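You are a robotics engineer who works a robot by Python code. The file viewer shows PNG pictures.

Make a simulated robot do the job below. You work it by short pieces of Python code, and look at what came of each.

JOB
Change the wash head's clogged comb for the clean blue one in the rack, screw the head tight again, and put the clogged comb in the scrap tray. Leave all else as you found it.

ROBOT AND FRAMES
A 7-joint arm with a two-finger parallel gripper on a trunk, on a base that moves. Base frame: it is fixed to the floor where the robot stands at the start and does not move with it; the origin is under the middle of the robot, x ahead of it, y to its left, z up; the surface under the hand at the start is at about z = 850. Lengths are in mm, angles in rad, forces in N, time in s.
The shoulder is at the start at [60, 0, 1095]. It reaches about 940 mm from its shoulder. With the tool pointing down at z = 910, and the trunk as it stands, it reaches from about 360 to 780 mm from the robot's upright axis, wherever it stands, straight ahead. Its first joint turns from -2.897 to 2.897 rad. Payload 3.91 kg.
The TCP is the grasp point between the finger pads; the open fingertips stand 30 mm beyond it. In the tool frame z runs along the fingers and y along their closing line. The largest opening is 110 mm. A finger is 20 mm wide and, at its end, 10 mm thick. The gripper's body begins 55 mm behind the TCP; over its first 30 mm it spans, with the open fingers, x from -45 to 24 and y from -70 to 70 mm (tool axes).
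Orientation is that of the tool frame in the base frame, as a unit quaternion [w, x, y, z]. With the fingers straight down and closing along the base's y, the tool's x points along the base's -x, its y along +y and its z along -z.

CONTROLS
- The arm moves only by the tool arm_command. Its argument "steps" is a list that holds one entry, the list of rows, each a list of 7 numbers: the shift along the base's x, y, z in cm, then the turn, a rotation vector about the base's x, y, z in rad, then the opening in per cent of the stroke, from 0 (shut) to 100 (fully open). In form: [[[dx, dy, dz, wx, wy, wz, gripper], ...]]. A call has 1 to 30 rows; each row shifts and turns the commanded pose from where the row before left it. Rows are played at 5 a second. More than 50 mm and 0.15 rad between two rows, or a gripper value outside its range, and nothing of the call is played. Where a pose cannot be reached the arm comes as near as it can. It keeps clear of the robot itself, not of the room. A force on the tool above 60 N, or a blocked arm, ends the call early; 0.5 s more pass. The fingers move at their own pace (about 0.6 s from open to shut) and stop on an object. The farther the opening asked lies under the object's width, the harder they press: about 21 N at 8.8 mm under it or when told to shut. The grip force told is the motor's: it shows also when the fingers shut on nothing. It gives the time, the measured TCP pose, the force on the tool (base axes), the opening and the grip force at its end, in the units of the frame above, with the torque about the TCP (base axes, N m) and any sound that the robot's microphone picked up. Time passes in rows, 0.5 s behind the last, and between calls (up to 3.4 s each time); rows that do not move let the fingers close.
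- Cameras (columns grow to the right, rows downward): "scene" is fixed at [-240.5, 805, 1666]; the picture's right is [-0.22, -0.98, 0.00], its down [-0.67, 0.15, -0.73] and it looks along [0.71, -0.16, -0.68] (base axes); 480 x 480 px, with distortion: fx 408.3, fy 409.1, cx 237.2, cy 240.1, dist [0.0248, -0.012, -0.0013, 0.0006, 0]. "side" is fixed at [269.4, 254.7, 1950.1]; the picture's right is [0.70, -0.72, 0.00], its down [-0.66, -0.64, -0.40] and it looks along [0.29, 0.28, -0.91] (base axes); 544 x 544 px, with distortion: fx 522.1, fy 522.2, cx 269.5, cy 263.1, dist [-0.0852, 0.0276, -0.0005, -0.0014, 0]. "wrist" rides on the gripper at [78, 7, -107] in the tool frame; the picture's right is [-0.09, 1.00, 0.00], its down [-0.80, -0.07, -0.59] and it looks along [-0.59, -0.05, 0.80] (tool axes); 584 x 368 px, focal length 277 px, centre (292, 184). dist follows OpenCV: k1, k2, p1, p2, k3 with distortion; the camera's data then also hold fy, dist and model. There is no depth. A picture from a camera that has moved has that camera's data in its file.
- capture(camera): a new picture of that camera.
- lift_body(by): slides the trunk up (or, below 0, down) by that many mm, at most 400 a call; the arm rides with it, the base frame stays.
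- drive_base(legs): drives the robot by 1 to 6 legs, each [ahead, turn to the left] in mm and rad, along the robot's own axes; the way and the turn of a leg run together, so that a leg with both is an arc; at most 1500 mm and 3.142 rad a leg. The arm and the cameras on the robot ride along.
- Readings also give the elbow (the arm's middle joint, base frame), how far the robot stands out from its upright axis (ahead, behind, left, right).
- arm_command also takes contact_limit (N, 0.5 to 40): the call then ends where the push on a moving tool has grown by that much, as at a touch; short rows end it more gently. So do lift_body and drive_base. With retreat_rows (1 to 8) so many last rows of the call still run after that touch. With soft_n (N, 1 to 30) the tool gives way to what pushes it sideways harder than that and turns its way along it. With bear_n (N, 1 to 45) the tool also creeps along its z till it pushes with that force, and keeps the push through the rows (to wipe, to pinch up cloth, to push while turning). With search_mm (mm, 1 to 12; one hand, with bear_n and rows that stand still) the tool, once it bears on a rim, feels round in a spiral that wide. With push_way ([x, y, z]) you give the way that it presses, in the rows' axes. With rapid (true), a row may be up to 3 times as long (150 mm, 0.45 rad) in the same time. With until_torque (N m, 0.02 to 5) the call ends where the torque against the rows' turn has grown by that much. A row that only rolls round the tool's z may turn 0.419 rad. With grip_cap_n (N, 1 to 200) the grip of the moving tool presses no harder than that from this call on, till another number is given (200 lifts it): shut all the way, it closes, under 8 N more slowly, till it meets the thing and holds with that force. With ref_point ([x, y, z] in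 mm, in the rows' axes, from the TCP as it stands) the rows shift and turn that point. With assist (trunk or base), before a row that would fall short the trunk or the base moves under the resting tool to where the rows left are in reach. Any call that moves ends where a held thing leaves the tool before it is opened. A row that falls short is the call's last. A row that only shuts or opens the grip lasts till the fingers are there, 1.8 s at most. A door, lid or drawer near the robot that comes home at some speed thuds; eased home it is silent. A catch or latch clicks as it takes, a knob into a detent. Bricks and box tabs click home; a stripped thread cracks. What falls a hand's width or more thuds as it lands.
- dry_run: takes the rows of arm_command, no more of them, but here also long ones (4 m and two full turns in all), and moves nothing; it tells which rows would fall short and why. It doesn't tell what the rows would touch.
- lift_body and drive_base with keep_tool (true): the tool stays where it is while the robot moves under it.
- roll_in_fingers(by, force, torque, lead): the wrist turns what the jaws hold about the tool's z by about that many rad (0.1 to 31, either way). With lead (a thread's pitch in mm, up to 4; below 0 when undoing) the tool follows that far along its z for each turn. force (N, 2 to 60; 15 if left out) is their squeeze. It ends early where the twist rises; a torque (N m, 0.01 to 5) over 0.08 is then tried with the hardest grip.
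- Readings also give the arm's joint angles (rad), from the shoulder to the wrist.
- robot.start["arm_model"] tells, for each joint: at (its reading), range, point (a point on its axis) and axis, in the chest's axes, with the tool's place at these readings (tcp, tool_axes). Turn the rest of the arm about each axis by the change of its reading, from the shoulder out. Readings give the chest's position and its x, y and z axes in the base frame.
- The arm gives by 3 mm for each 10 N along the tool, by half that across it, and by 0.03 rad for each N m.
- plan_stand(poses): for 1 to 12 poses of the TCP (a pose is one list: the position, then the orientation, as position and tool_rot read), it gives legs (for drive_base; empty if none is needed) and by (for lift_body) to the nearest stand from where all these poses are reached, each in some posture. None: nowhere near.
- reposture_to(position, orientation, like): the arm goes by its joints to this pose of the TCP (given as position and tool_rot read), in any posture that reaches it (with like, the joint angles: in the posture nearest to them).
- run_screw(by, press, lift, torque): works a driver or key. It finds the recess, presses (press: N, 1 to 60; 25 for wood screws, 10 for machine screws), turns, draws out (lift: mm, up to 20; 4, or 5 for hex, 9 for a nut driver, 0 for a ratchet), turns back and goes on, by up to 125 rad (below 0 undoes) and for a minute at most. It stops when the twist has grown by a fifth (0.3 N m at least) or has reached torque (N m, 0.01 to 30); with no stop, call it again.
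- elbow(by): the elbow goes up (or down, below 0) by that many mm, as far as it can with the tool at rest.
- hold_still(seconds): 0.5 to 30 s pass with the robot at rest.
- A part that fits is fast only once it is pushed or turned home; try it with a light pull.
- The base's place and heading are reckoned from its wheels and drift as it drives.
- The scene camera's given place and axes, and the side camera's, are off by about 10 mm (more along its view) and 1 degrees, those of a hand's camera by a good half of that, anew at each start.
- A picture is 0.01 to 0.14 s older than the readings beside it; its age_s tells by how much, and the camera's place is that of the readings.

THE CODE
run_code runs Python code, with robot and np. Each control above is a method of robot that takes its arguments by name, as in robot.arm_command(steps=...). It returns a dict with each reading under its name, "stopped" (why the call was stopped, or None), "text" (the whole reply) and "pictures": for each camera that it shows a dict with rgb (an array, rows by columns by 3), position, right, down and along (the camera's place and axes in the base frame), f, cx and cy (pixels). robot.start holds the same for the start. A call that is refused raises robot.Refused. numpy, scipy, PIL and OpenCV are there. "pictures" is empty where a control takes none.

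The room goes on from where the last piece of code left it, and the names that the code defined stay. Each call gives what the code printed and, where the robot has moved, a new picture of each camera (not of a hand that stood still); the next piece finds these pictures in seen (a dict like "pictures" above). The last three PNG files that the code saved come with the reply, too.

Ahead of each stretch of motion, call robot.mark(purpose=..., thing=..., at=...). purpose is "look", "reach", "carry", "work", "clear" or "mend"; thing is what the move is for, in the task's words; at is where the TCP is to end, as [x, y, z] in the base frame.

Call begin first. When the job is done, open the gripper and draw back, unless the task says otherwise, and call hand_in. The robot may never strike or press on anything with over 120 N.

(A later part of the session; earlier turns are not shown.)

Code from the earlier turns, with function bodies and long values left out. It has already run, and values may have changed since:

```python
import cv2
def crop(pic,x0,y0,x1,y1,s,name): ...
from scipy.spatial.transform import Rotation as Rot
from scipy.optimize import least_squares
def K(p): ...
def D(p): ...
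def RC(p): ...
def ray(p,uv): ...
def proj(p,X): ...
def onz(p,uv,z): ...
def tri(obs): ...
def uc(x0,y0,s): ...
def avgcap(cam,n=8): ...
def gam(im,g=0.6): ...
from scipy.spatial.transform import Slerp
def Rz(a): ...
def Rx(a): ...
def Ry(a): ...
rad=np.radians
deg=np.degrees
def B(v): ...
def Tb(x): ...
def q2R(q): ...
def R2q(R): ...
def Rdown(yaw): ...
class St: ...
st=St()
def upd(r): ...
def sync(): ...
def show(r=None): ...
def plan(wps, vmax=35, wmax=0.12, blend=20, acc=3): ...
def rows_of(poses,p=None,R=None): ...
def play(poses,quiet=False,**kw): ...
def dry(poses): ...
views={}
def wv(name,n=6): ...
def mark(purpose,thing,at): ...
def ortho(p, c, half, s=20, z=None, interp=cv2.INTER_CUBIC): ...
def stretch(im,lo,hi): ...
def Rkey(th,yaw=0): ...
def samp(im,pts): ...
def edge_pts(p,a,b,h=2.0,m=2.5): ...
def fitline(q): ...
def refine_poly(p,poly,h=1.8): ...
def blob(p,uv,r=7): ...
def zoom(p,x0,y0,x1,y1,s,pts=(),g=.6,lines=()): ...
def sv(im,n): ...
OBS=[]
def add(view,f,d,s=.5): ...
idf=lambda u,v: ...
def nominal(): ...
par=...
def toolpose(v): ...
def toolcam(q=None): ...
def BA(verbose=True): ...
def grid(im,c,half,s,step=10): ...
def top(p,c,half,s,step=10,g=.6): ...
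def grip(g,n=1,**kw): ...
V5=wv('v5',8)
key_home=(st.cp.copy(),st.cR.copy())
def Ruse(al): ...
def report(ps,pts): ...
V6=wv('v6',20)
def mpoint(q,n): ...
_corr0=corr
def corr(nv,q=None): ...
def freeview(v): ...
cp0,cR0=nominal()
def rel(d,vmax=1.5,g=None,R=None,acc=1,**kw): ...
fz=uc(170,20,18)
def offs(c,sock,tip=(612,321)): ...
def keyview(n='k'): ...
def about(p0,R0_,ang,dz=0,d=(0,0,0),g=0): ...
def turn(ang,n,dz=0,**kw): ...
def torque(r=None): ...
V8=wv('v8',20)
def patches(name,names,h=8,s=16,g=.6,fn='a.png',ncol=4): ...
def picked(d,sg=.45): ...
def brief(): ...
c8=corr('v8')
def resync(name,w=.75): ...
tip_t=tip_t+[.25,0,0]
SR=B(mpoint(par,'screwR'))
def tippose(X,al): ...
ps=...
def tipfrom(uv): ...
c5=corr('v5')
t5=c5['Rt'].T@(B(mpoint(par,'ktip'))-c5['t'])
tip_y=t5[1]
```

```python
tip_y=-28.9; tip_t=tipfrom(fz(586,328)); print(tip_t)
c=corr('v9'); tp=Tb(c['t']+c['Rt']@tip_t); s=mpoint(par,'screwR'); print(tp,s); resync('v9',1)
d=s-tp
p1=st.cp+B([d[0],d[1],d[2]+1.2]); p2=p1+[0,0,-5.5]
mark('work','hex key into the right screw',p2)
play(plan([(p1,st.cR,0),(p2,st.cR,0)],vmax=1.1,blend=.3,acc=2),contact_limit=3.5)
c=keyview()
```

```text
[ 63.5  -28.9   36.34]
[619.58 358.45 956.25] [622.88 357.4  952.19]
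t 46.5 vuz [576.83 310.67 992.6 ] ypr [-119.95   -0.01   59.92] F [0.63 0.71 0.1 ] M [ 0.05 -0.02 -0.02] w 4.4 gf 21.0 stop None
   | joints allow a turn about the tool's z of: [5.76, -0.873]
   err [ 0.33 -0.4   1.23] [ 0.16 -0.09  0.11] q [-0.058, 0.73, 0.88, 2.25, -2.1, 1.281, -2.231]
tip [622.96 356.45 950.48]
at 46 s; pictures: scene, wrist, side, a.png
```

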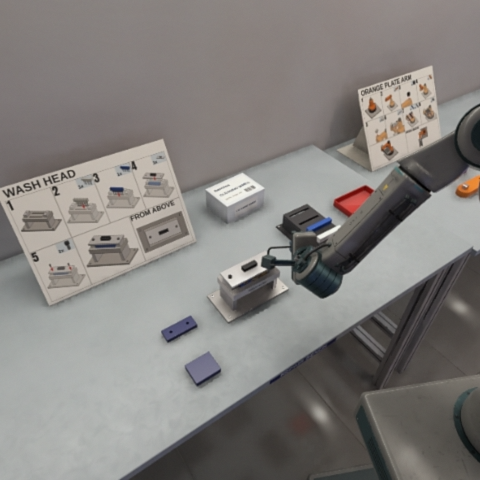

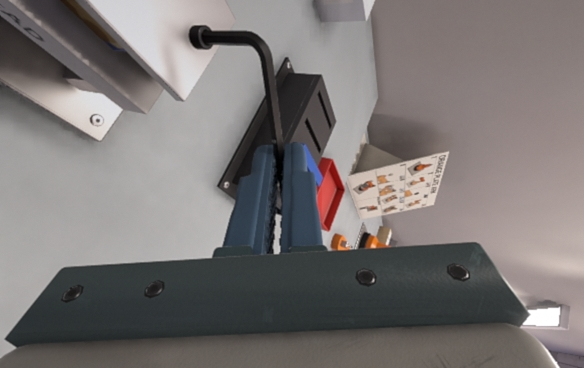

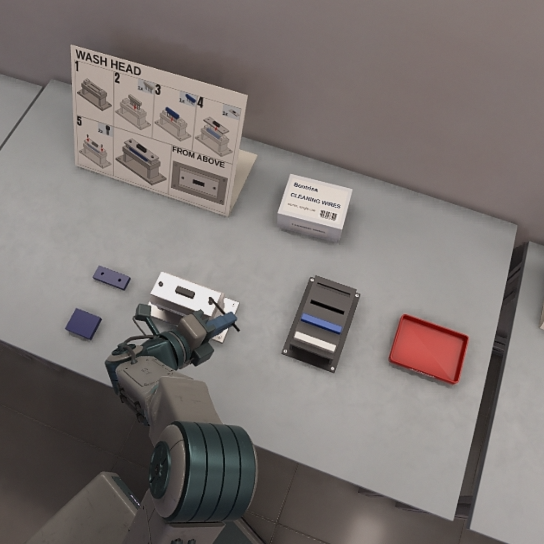

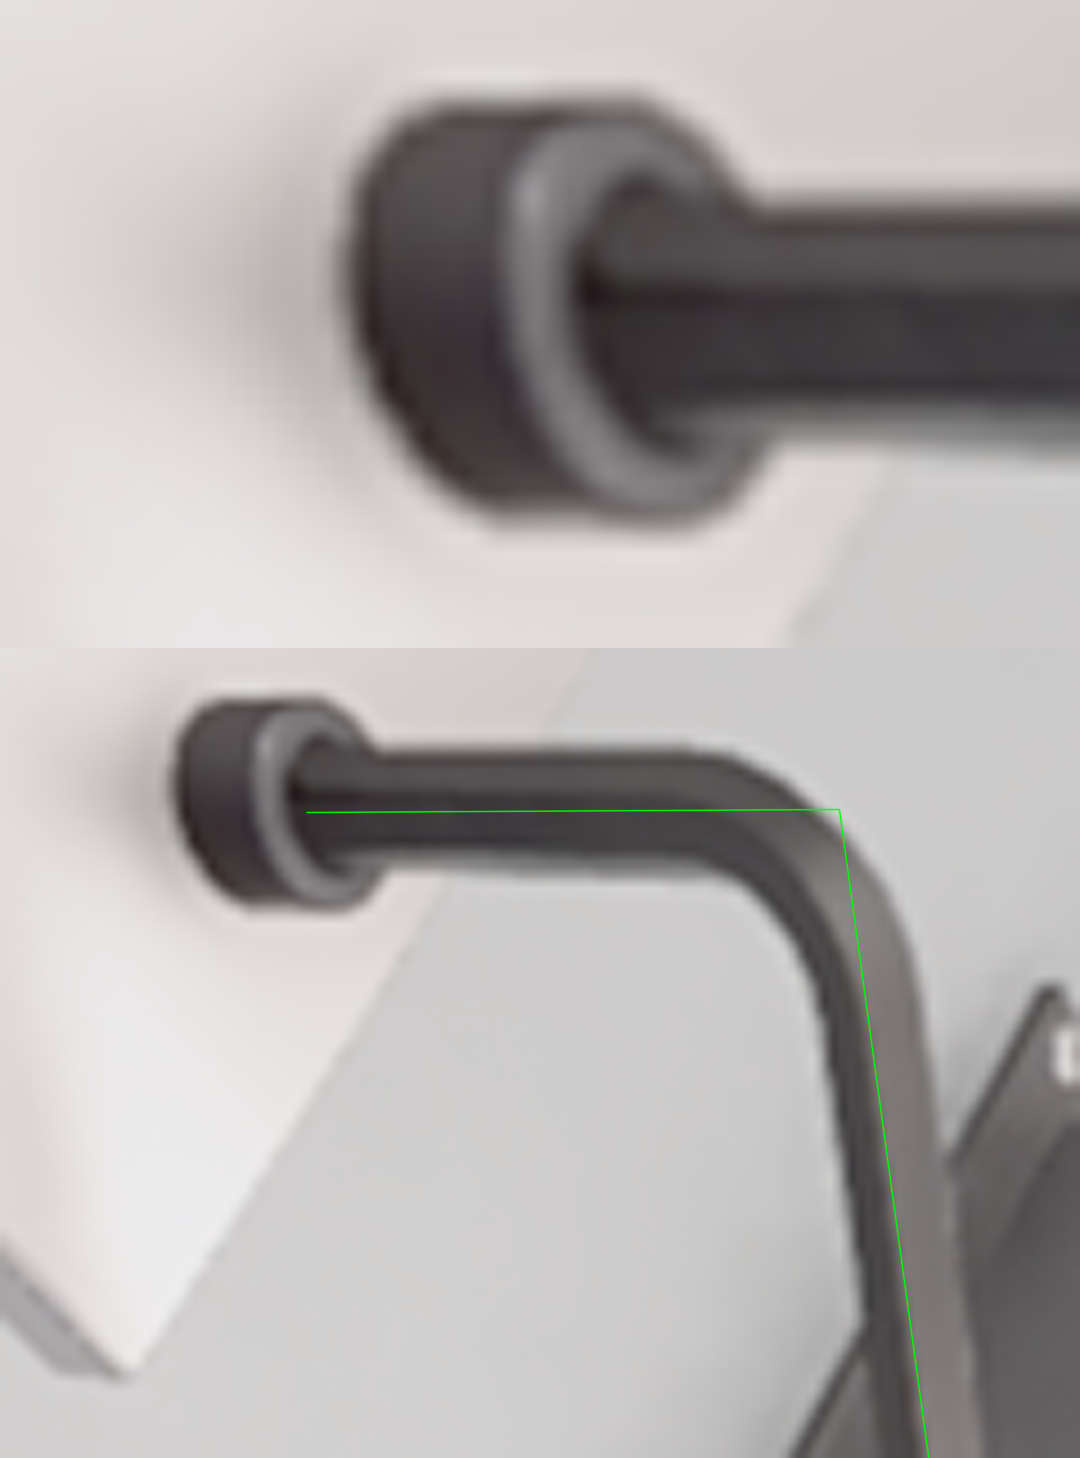

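```python
angs=[0,0,1,2.5,4,5.5,7,8.5,10,12,15,18,22,26,30,33,35]
ps=[about(st.cp,st.cR,a,-.6 if i==0 else -1.1) for i,a in enumerate(angs)]
mark('work','loosen the right screw with the hex key',ps[-1][0])
r=play(ps,until_torque=.12); print(Tb(torque()))
c=keyview()
```

```text
t 50.3 vuz [613.51 294.22 991.7 ] ypr [-85.29  -0.15  60.16] F [0.03 2.6  0.4 ] M [0.12 0.   0.  ] w 4.4 gf 21.0 stop None
   | joints allow a turn about the tool's z of: [6.283, -0.698]
   err [2.04 1.39 1.43] [ 0.06 -0.23 -0.23] q [0.288, 0.73, 0.901, 2.288, -2.817, 0.773, -2.321]
[-0.02  0.01 -0.03]
tip [624.77 356.3  948.05]
at 50 s; pictures: scene, wrist, side, a.png
```

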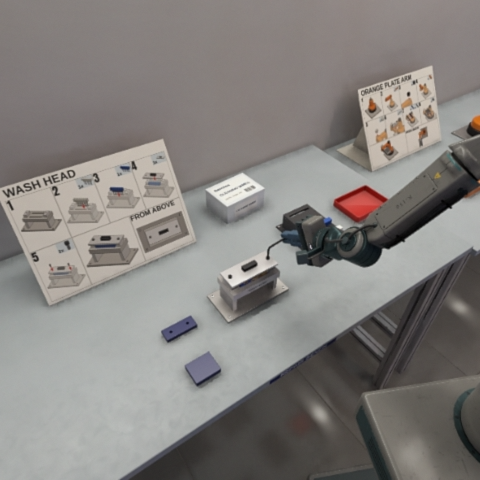

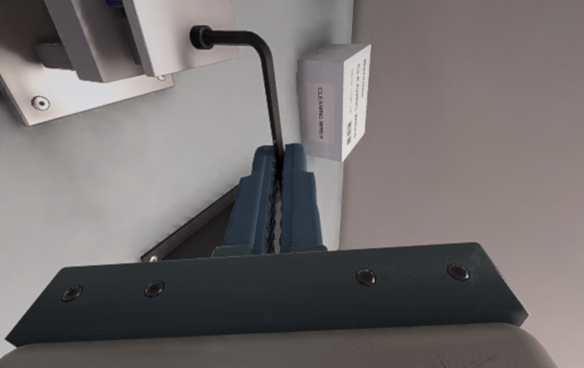

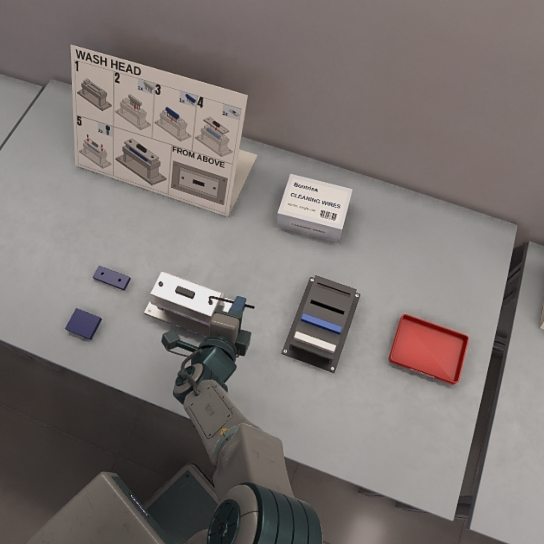

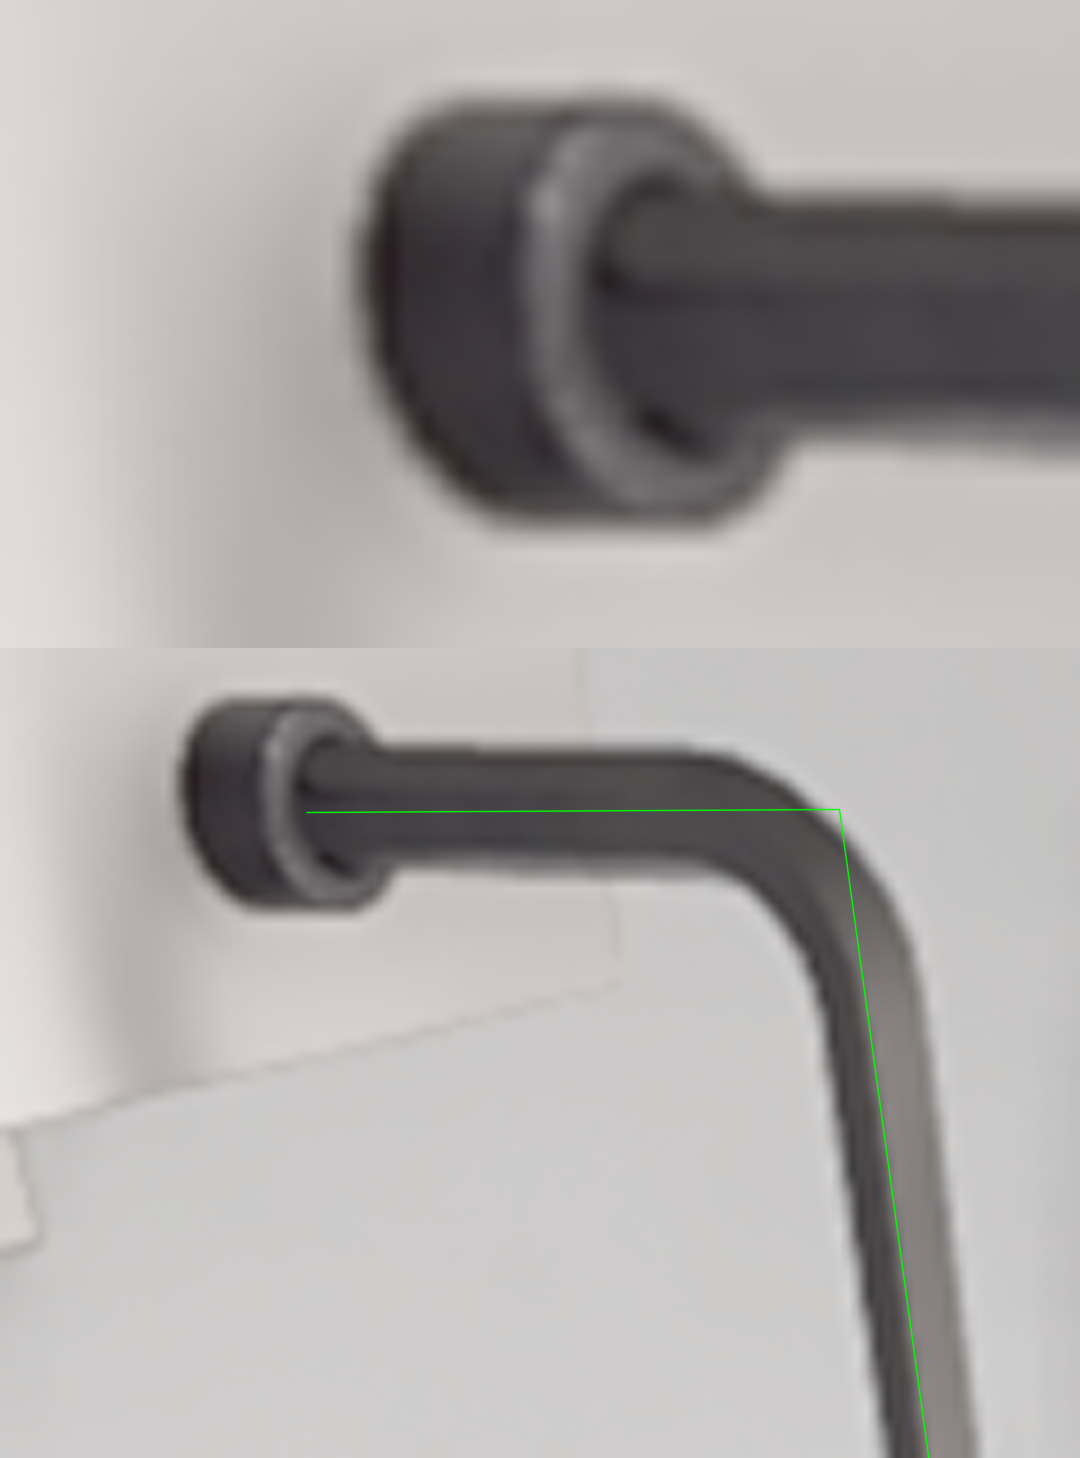

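```python
def key_return_path(first):
    hp,hR=key_home; sl=Slerp([0,1],Rot.from_matrix([hR,Ruse(-30)]))
    return plan(first+[(B([500,590,1010]),sl(.38).as_matrix(),0),(hp+B([1,0,30]),hR,0),(hp+B([1,0,5]),hR,0)],wmax=.145,vmax=36,blend=12)
sl=Slerp([0,1],Rot.from_matrix([key_home[1],Ruse(-30)]))
ps=key_return_path([(st.cp+[0,0,28],st.cR,0),(B([565,400,1030]),sl(.9).as_matrix(),0)])
print(len(ps)); report(ps[::3],[tip_t,cp0,[0,-70,-55]]); dry(ps)
```

```text
27
[611. 293. 999.] [623. 357. 955.] [ 516.  363. 1058.] [529. 286. 966.]
[ 596.  329. 1022.] [624. 391. 983.] [ 522.  418. 1087.] [515. 346. 990.]
[ 572.  385. 1028.] [623. 434. 995.] [ 539.  489. 1104.] [ 505.  437. 1000.]
[ 551.  442. 1026.] [ 618.  478. 1006.] [ 546.  530. 1125.] [ 506.  518. 1011.]
[ 531.  499. 1020.] [ 607.  517. 1014.] [ 539.  553. 1141.] [ 512.  586. 1028.]
[ 511.  557. 1014.] [ 590.  551. 1016.] [ 520.  569. 1145.] [ 516.  639. 1047.]
[495. 603. 994.] [568. 574. 996.] [ 491.  575. 1123.] [ 519.  667. 1051.]
[484. 635. 954.] [545. 585. 950.] [ 456.  574. 1069.] [ 517.  670. 1029.]
[473. 665. 915.] [518. 603. 899.] [ 416.  586. 1006.] [506. 667. 998.]
every row is in reach
at 50 s; pictures: scene, wrist, side
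```

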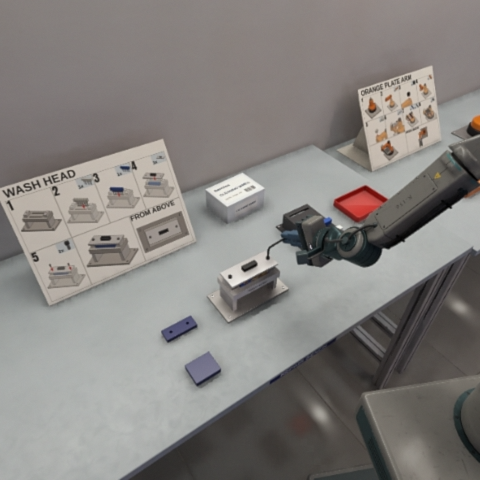

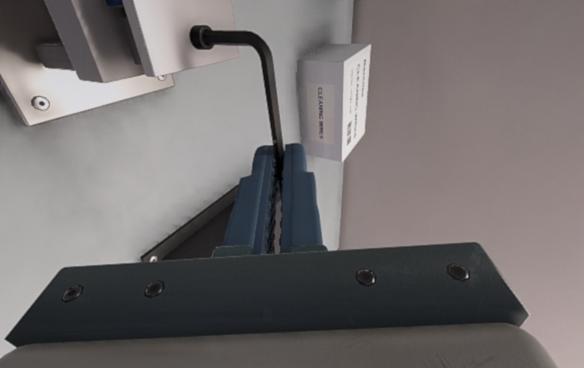

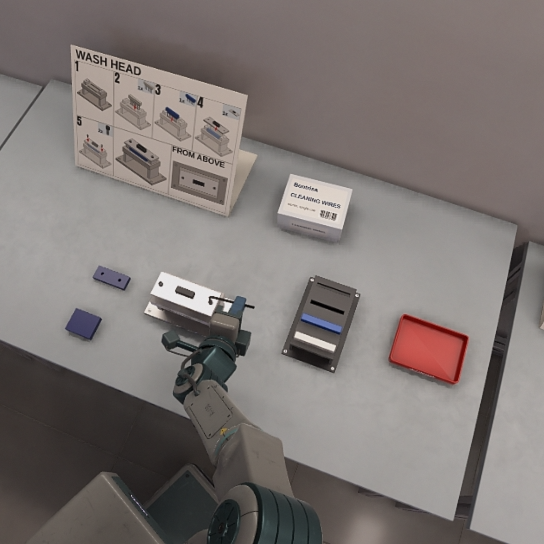

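```python
def after(lead,fn):
    sp,sR,sg=st.cp,st.cR,st.g; st.cp,st.cR,st.g=lead[-1]
    try: return lead+fn()
    finally: st.cp,st.cR,st.g=sp,sR,sg
ps=after([(st.cp+[0,0,2],st.cR,0),(st.cp+[0,0,6],st.cR,0)],lambda:key_return_path([(st.cp+[0,0,22],st.cR,0),(B([565,400,1030]),sl(.9).as_matrix(),0)]))
mark('carry','hex key back to its block',key_home[0])
play(ps)
V=wv('v10',8)
patches('v10',['holeR','holeL','hol_BL','hol_FL','hol_FL0','blk_BL','blk_BR','blk_FL0'],h=13,s=11)
```

```text
t 56.5 vuz [471.26 666.99 890.7 ] ypr [ 91.74  -0.08 -29.9 ] F [-0.47  0.42  0.  ] M [-0.05 -0.03 -0.02] w 4.4 gf 21.3 stop None
   | joints allow a turn about the tool's z of: [2.618, -3.491]
   err [-0.75  0.27  0.51] [0.07 0.1  0.34] q [-0.649, 1.063, 0.998, 1.847, -1.719, 1.108, 0.469]
at 57 s; pictures: scene, wrist, side, a.png
```

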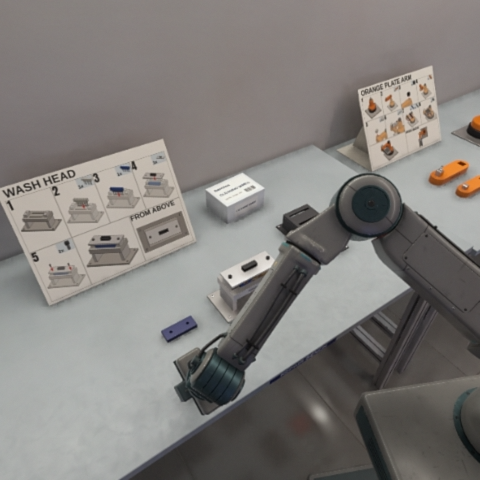

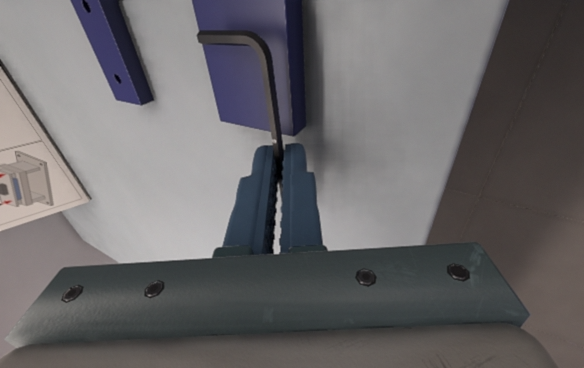

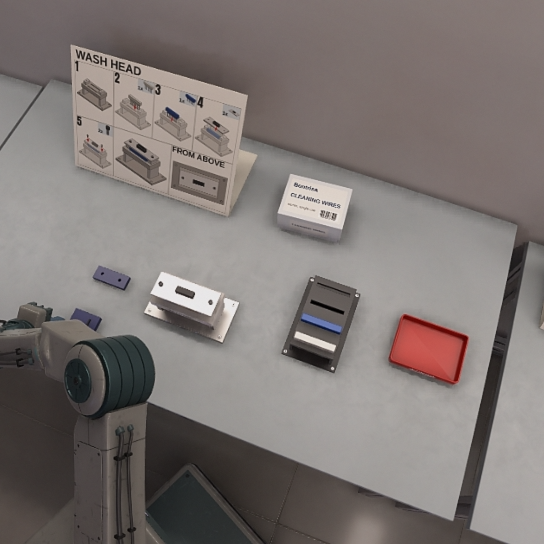

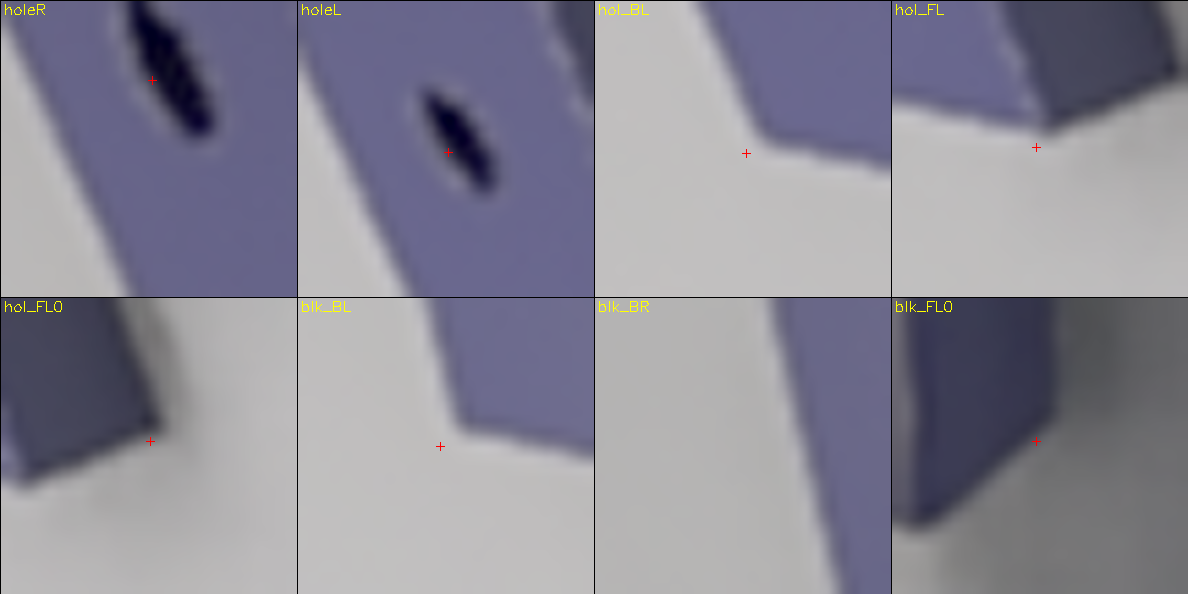

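```python
picked({'holeR':(170,64),'holeL':(459,143),'hol_BL':(762,140),'hol_FL':(1048,136),'hol_FL0':(165,428),'blk_BL':(460,429),'blk_FL0':(1057,417)})
BA(False); brief(); resync('v10')
c5=corr('v5'); key_home=(c5['t'].copy(),key_home[1]); print(Tb(st.cp),Tb(key_home[0]))
r=play(plan([(key_home[0]+B([1,0,-.6]),key_home[1],0)],vmax=1.6,acc=2),contact_limit=3)
grip(10.5)
V=wv('v11',8); c=corr('v11')
sv(top(c,(500,640,par['bz']+5),(25,50),13,5),'b.png')
```

```text
scene rms 0.22 []
side rms 0.28 []
v1 rms 0.31 []
v10 rms 0.18 []
v2 rms 0.33 [('cov_FL', [0.2, -1.1])]
v3 rms 0.29 []
v5 rms 0.17 []
v6 rms 0.32 []
v8 rms 0.20 []
v9 rms 0.18 []
fing [ 0.   -0.25 -0.1  -0.    0.25 -0.04 -0.03  0.01  0.37 -0.11  0.53  0.29]
z0 850.66, hv 623.23, hu 613.67, hz 861.65, hs 22.06, wv 623.07, wu 413.44, wa -0.15, cl 68.00, cw 26.46, cz 946.59, ss 56.15, sz 952.09, cam0 2.38, cam1 6.82, cam2 3.68, cam3 -0.04, cam4 0.09, cam5 0.17
[471.08 666.8  891.49] [471.41 667.32 884.77]
t 58.6 vuz [473.95 667.68 884.9 ] ypr [ 91.22   0.28 -29.8 ] F [ 0.54 -0.01  0.8 ] M [ 0.01 -0.   -0.04] w 4.4 gf 21.2 stop stopped in row 7: the force on the tool changed by as much as was asked; the commanded pose now lies on the row's line, as far along as the tool got
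   | joints allow a turn about the tool's z of: [2.967, -3.491]
   | stopped in row 7: the force on the tool changed by as much as was asked; the commanded pose now lies on the row's line, as far along as the tool got
   err [0. 0. 0.] [0. 0. 0.] q [-0.66, 1.075, 0.984, 1.833, -1.724, 1.107, 0.475]
t 59.3 vuz [473.88 667.28 884.6 ] ypr [ 91.4   -0.03 -30.13] F [-0.22 -0.77 -0.2 ] M [0.   0.01 0.03] w 11.2 gf 0.1 stop None
   | mean force: [0.59, 0.31, 0.83]
   | joints allow a turn about the tool's z of: [2.967, -3.491]
   err [-0.07 -0.41 -0.3 ] [ 0.31 -0.32  0.18] q [-0.658, 1.073, 0.983, 1.838, -1.733, 1.105, 0.485]
at 59 s; pictures: scene, wrist, side, b.png
```

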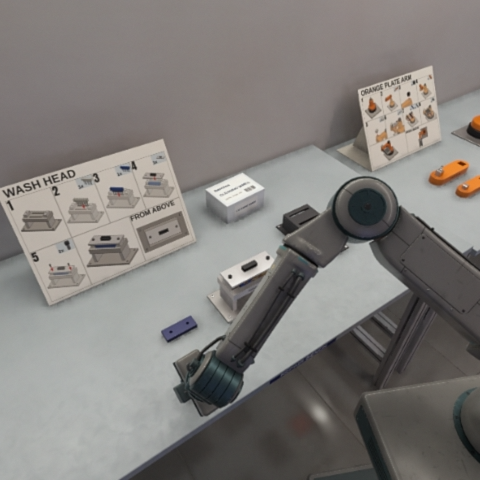

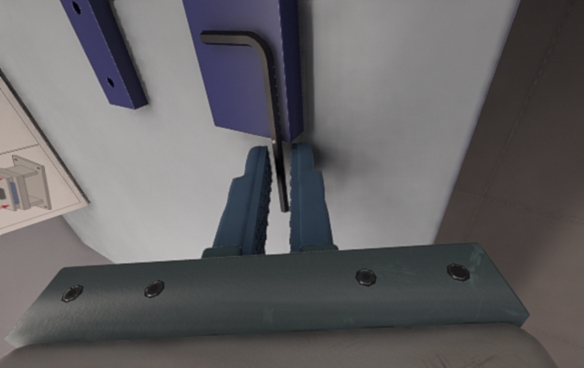

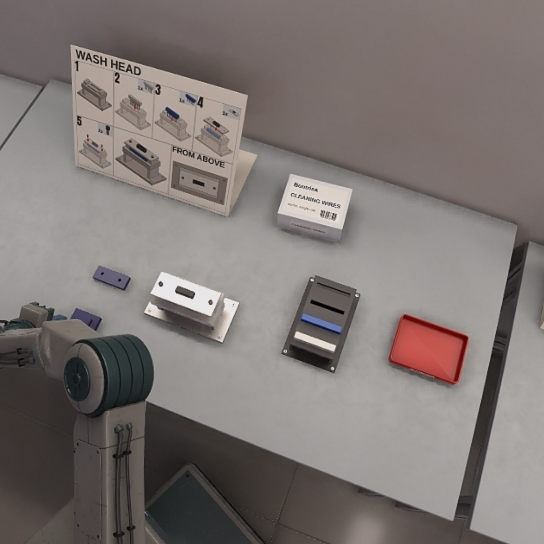

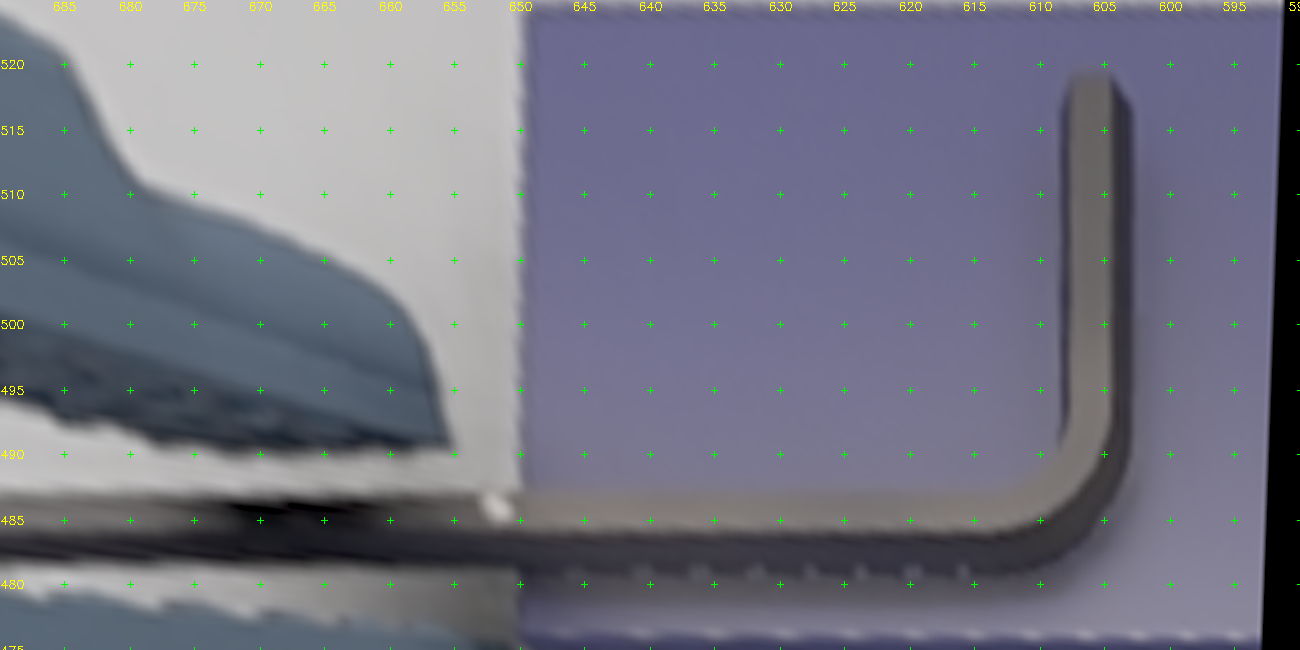

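```python
views['v11']['blk']=1
key_rel=(corr('v11')['t']*.5+st.p*.5,st.cR.copy())
SL=B(mpoint(par,'screwL')); SR=B(mpoint(par,'screwR'))
Rd=Rdown(0); sl=Slerp([0,1],Rot.from_matrix([st.cR,Rd])); z=st.cR[:,2]
tg=SL+[0,0,34]
ps=after([(st.cp-z*3,st.cR,10.5),(st.cp-z*11,st.cR,10.5)],lambda:plan([(st.cp-z*15+[0,0,15],sl(.05).as_matrix(),11),(B([560,545,1015]),sl(.7).as_matrix(),20),(tg+[0,0,22],Rd,20),(tg,Rd,20)],wmax=.145,blend=14))
mark('reach','left screw',SL+[0,0,25])
play(ps)
V=wv('v12',10)
patches('v12',['screwL','screwR','cov_FL','cov_BL','cov_FR','cov_BR','holeR','holeL','bolt_FL','base_FL','hol_BR','blk_BR'],h=13,s=11)
```

```text
t 63.1 vuz [621.9  471.46 984.2 ] ypr [-0.34 -0.27 -0.41] F [ 0.17 -1.38 -1.2 ] M [-0.02  0.05  0.03] w 20.4 gf 0.1 stop None
   | joints allow a turn about the tool's z of: [3.316, -4.014]
   err [-1.31  1.87 -1.89] [-0.41 -0.27 -0.34] q [-0.187, 1.03, 1.105, 1.426, -0.942, 1.262, 0.946]
at 63 s; pictures: scene, wrist, side, a.png
```

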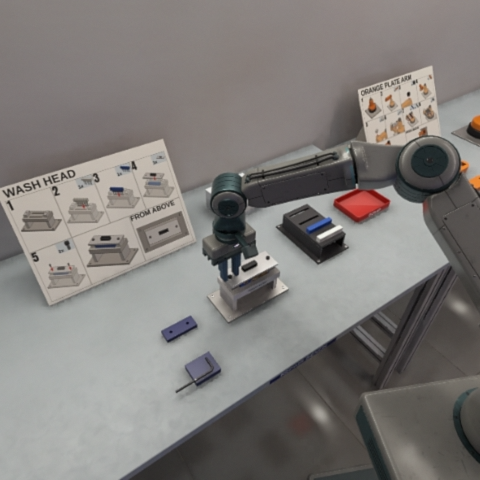

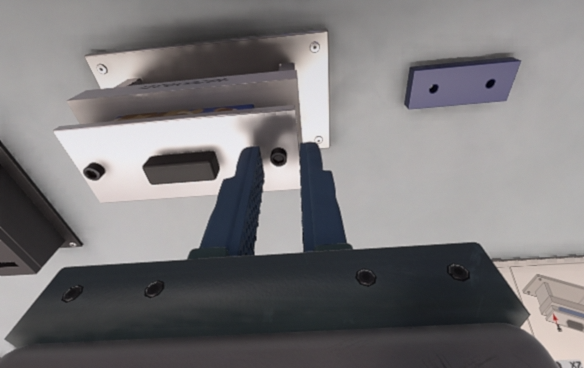

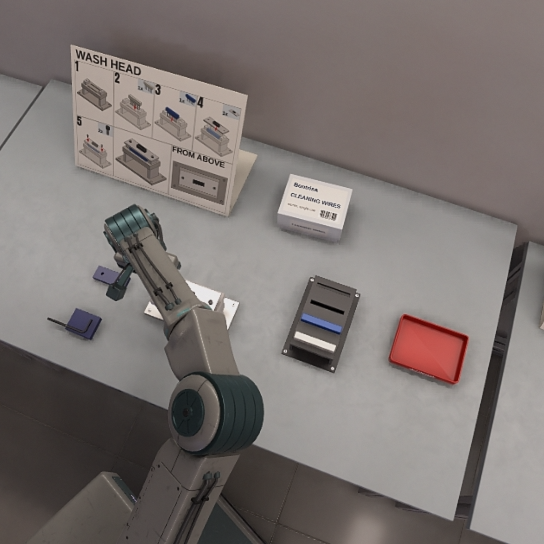

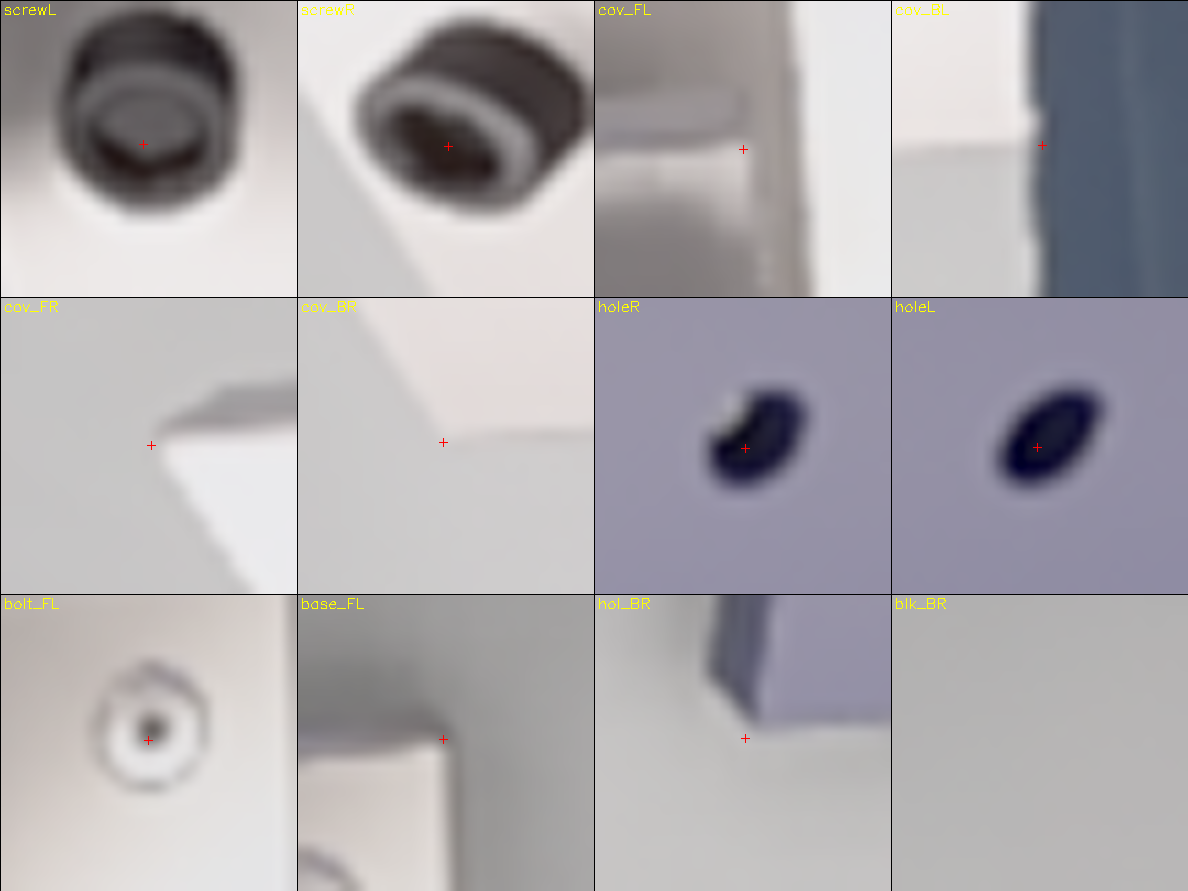

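```python
picked({'screwL':(149,139),'screwR':(446,144),'cov_FL':(750,141),'cov_FR':(155,441),'cov_BR':(444,438),'holeR':(755,437),'holeL':(1050,436),'bolt_FL':(152,730),'base_FL':(451,741),'hol_BR':(754,728)})
BA(False); brief(); c=corr('v12')
st.cp=c['t'].copy(); st.cR=Rot.from_matrix([c['Rt'],st.R]).mean([3,1]).as_matrix(); print(Tb(st.cp),deg(Tb(Rot.from_matrix(st.cR@Rd.T).as_rotvec())))
SL=B(mpoint(par,'screwL')); SR=B(mpoint(par,'screwR'))
r=play(plan([(SL+[0,0,29],Rd,20),(SL+[0,0,22.5],Rd,20)],vmax=1.6,acc=2,blend=1),contact_limit=3)
V=wv('v13',8); c=corr('v13'); print(Tb(c['t']))
sv(zoom(V,235,120,325,200,10,pts=proj(toolcam(),[[0,0,24.3],[0,0,30]])),'a.png')
```

```text
scene rms 0.22 []
side rms 0.28 []
v1 rms 0.32 []
v10 rms 0.18 []
v12 rms 0.21 []
v2 rms 0.31 []
v3 rms 0.29 []
v5 rms 0.17 []
v6 rms 0.31 []
v8 rms 0.18 []
v9 rms 0.19 []
fing [ 0.01 -0.23 -0.09 -0.02  0.25 -0.04 -0.03  0.01  0.38 -0.11  0.54  0.29]
z0 850.82, hv 622.93, hu 613.70, hz 861.83, hs 22.04, wv 622.92, wu 413.52, wa -0.17, cl 67.95, cw 26.41, cz 946.72, ss 56.12, sz 952.29, cam0 2.26, cam1 6.84, cam2 3.64, cam3 -0.04, cam4 0.12, cam5 0.18
[622.04 471.88 984.8 ] [-0.37 -0.23 -0.28]
t 65.9 vuz [622.87 467.89 977.7 ] ypr [ 0.35 -0.07  0.34] F [0.47 0.34 1.1 ] M [-0.02  0.01 -0.02] w 22.9 gf 0.1 stop stopped in row 9: the force on the tool changed by as much as was asked; the commanded pose now lies on the row's line, as far along as the tool got
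   | joints allow a turn about the tool's z of: [3.316, -4.014]
   | stopped in row 9: the force on the tool changed by as much as was asked; the commanded pose now lies on the row's line, as far along as the tool got
   err [0. 0. 0.] [0. 0. 0.] q [-0.173, 1.051, 1.117, 1.431, -0.96, 1.251, 0.937]
[624.23 469.07 978.75]
at 66 s; pictures: scene, wrist, side, a.png
```

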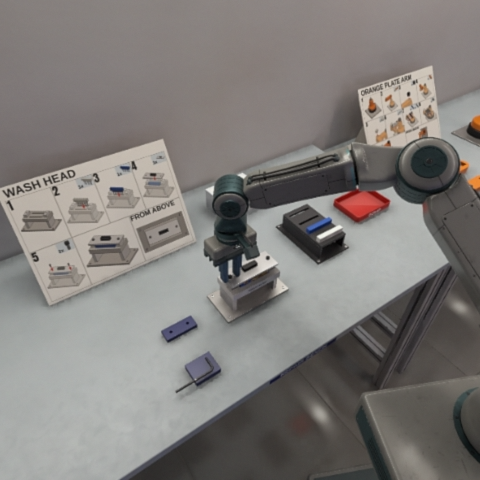

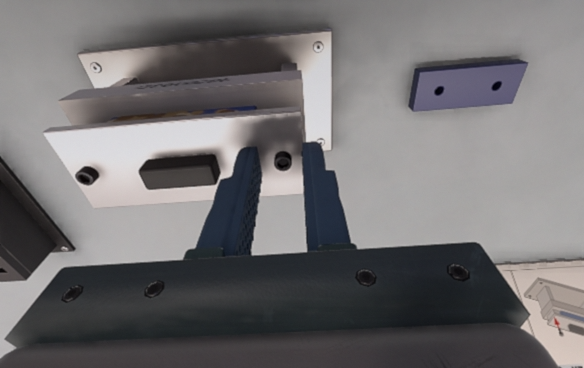

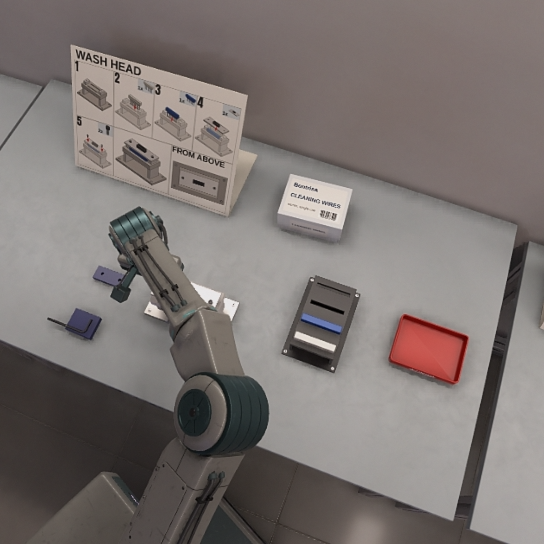

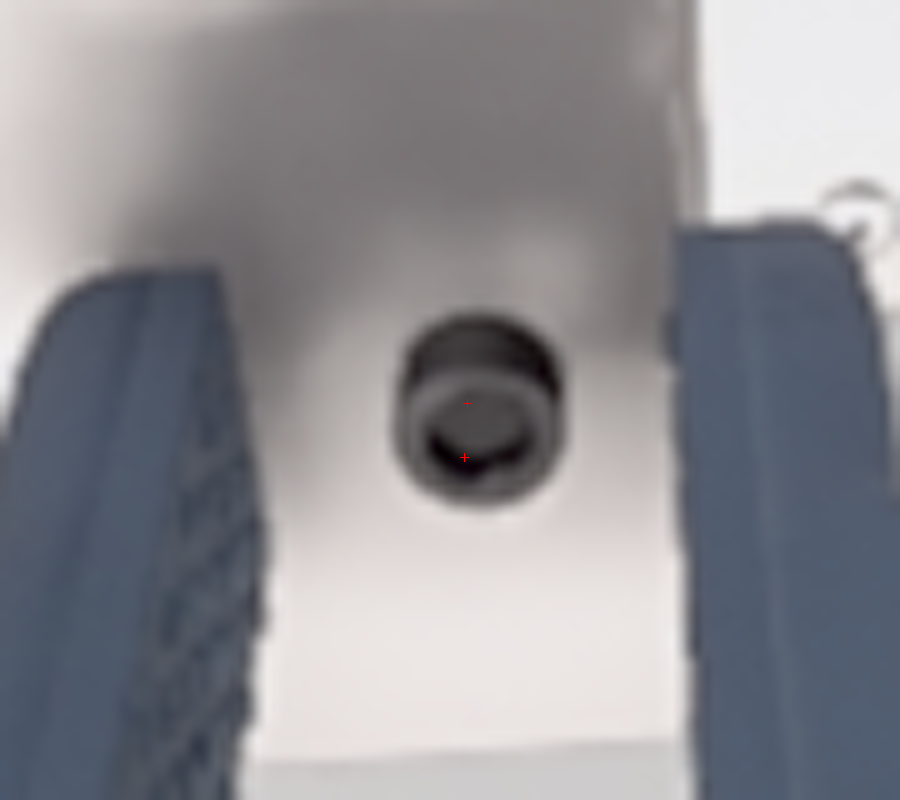

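```python
def match(name,ref,n,half=4.5,srch=4,s=6):
    X=mpoint(par,n); a=ortho(corr(ref),X,half,s); b=ortho(_corr0(name),X,half+srch,s)
    m=cv2.matchTemplate(b,a,cv2.TM_CCOEFF_NORMED); _,sc,_,(x,y)=cv2.minMaxLoc(m)
    if not(0<x<m.shape[1]-1 and 0<y<m.shape[0]-1): return None,0
    sub=lambda l,c,r:(l-r)/(2*(l-2*c+r))
    dx=(x+sub(*m[y,x-1:x+2]))/s-srch; dy=(y+sub(*m[y-1:y+2,x]))/s-srch
    return proj(_corr0(name),B(X+[-dy,-dx,0]))[0],sc
def locate(name,ref,names,extra=(),th=.88):
    ob=list(extra)
    for n in names:
        uv,sc=match(name,ref,n)
        if uv is not None and sc>th and 4<uv[0]<580 and 4<uv[1]<245: ob.append((n,uv))
    X=np.array([B(mpoint(par,n)) for n,_ in ob]); U=np.array([u for _,u in ob]); v=views[name]
    def res(x):
        q=dict(par); q.update({name+':%d'%i:x[i] for i in range(6)}); c=corr(name,q)
        return np.r_[((proj(c,X)-U)/.3).ravel() if len(ob) else [],x[:3]/.7,x[3:]/.17,(c['t']-v['tcp'])/.9,deg(Rot.from_matrix(c['Rt']@v['R'].T).as_rotvec())/.2]
    s=least_squares(res,np.zeros(6),loss='soft_l1',f_scale=1.5); LOC[name]=s.x; c=corr(name)
    print('located',[n for n,_ in ob],'rms %.2f'%(np.sqrt(np.mean((res(s.x)[:2*len(ob)]*.3)**2)) if ob else 0),'tcp',Tb(c['t']),'corr',s.x)
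    return c
LOC={}
def corr(nv,q=None):
    q=q or par; o=_corr0(nv,q); d=None
    if isinstance(nv,str):
        if nv+':0' in q: d=np.array([q[nv+':%d'%i] for i in range(6)])
        elif nv in LOC: d=LOC[nv]
    if d is not None:
        dR=Rot.from_rotvec(rad(B(d[3:]))).as_matrix()
        o['position']=o['t']+B(d[:3])+dR@(o['position']-o['t']); o['t']=o['t']+B(d[:3]); o['Rt']=dR@o['Rt']
        for k in('right','down','along'): o[k]=dR@o[k]
    return o
_wv=wv
def wv(name,n=6): LOC.pop(name,None); return _wv(name,n)
HEAD=['screwL','screwR','cov_FR','cov_BR','holeR','holeL','bolt_FL','bolt_FR','hol_BR','hol_BL']
c=locate('v13','v12',HEAD); print(c['Rt'].T@(SL-c['t']),deg(Tb(Rot.from_matrix(c['Rt']@Rd.T).as_rotvec())))
```

```text
located ['screwL', 'screwR', 'cov_FR', 'cov_BR', 'holeR', 'holeL', 'bolt_FL', 'bolt_FR', 'hol_BR', 'hol_BL'] rms 0.11 tcp [623.76 468.67 977.22] corr [-0.47 -0.4  -1.54  0.05  0.05  0.1 ]
[ 0.73  0.82 24.93] [ 0.37 -0.15  0.36]
at 66 s; pictures: none, as the robot has not moved
```

```python
def setpose(c): st.cp=c['t'].copy(); st.cR=c['Rt'].copy()
setpose(c)
mark('work','spin out the left screw',SL+[0,0,31])
play([(SL+[0,0,25.6],Rd,14)])
r=upd(robot.roll_in_fingers(by=-31,force=15,lead=-1)); show(r); print(r['joint angles'])
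V=wv('v14',8)
sv(zoom(V,235,120,325,200,10,pts=proj(toolcam(),[[0,0,25.6],[0,0,30]])),'a.png')
```

```text
t 66.6 vuz [624.94 467.65 977.7 ] ypr [-0.34  0.14 -0.09] F [-0.15 -0.59 -0.2 ] M [ 0.02  0.01 -0.02] w 15.8 gf 0.1 stop None
   | joints allow a turn about the tool's z of: [3.316, -4.014]
   err [ 1.85 -2.   -0.19] [-0.09  0.14 -0.34] q [-0.18, 1.051, 1.112, 1.422, -0.955, 1.264, 0.942]
t 117.4 vuz [622.65 469.4  987.1 ] ypr [-148.53   -0.37    0.46] F [ 0.95 -0.08 -0.3 ] M [ 0.01 -0.03 -0.02] w 8.6 gf 14.3 stop it has come off its thread and is still held
   | fingers rolled: -25.656
   | strokes: 9
   | stopped: it has come off its thread and is still held
[-0.257, 0.932, 0.923, 1.419, -0.777, 1.178, -2.845]
at 117 s; pictures: scene, wrist, side, a.png
```

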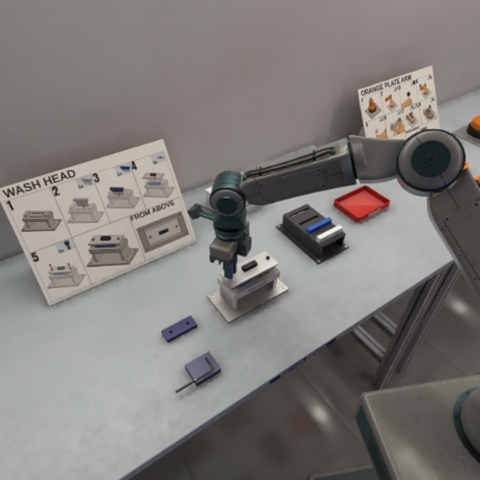

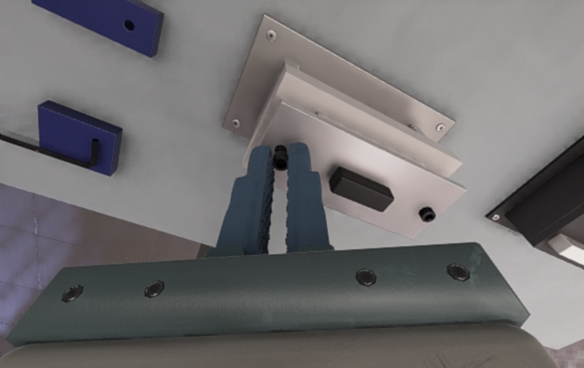

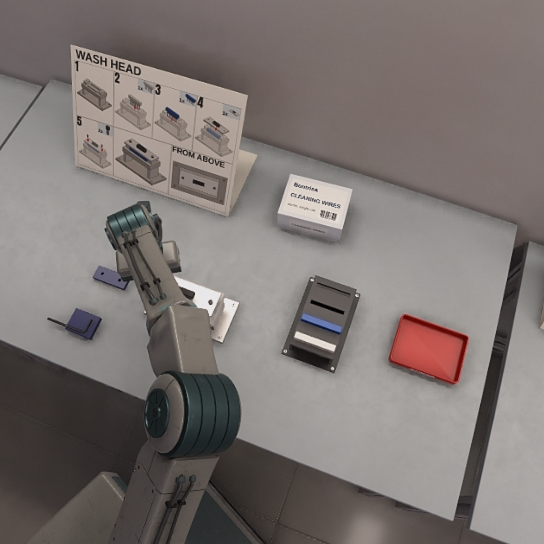

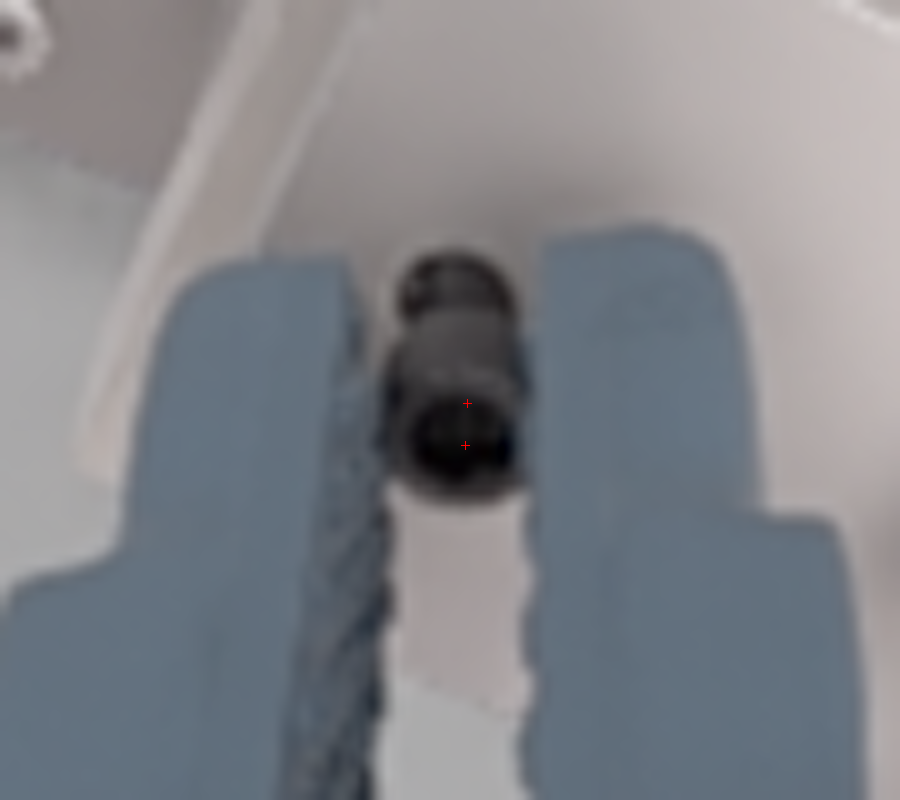

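```python
patches('v14',['screwR','cov_BL','cov_BR','cov_FR','holeR','bolt_BL','bolt_FL','bolt_BR','base_BL','hol_FR','blk_FR','rack_sFL'],h=13,s=11,fn='b.png'); pat14=dict(st.patch)
c=corr('v14'); st.cp=(c['t']+st.p)/2; st.cR=Rot.from_matrix([c['Rt'],st.R]).mean().as_matrix(); st.g=0
HL=B(mpoint(par,'holeL')); HR=B(mpoint(par,'holeR'))
tg=HL+[0,0,47]
ps=after([(st.cp+[0,0,1.5],st.cR,0),(st.cp+[0,0,5],st.cR,0),(st.cp+[0,0,10],st.cR,0)],lambda:plan([(st.cp+[0,0,14],Rdown(203),0),(B([623,560,995]),Rdown(150),0),(tg+[0,0,25],Rdown(95),0),(tg,Rdown(90),0)],wmax=.145,blend=12))
mark('carry','left screw to the screw holder',HL+[0,0,32])
play(ps)
V=wv('v15',10); c=corr('v15')
sv(zoom(V,235,100,325,190,10,pts=list(proj(toolcam(),[[0,0,25.6],[0,0,39.6]]))+[proj(c,HL)[0]]),'a.png')
```

```text
t 122.0 vuz [624.96 636.07 908.1 ] ypr [90.27 -0.1   0.06] F [ 0.22  0.77 -0.4 ] M [0.03 0.01 0.01] w 8.6 gf 14.0 stop None
   | joints allow a turn about the tool's z of: [4.363, -2.443]
   err [ 2.02  0.33 -0.73] [0.1  0.06 0.27] q [-0.817, 1.087, 0.442, 1.038, -0.438, 1.098, -0.771]
at 122 s; pictures: scene, wrist, side, b.png, a.png
```

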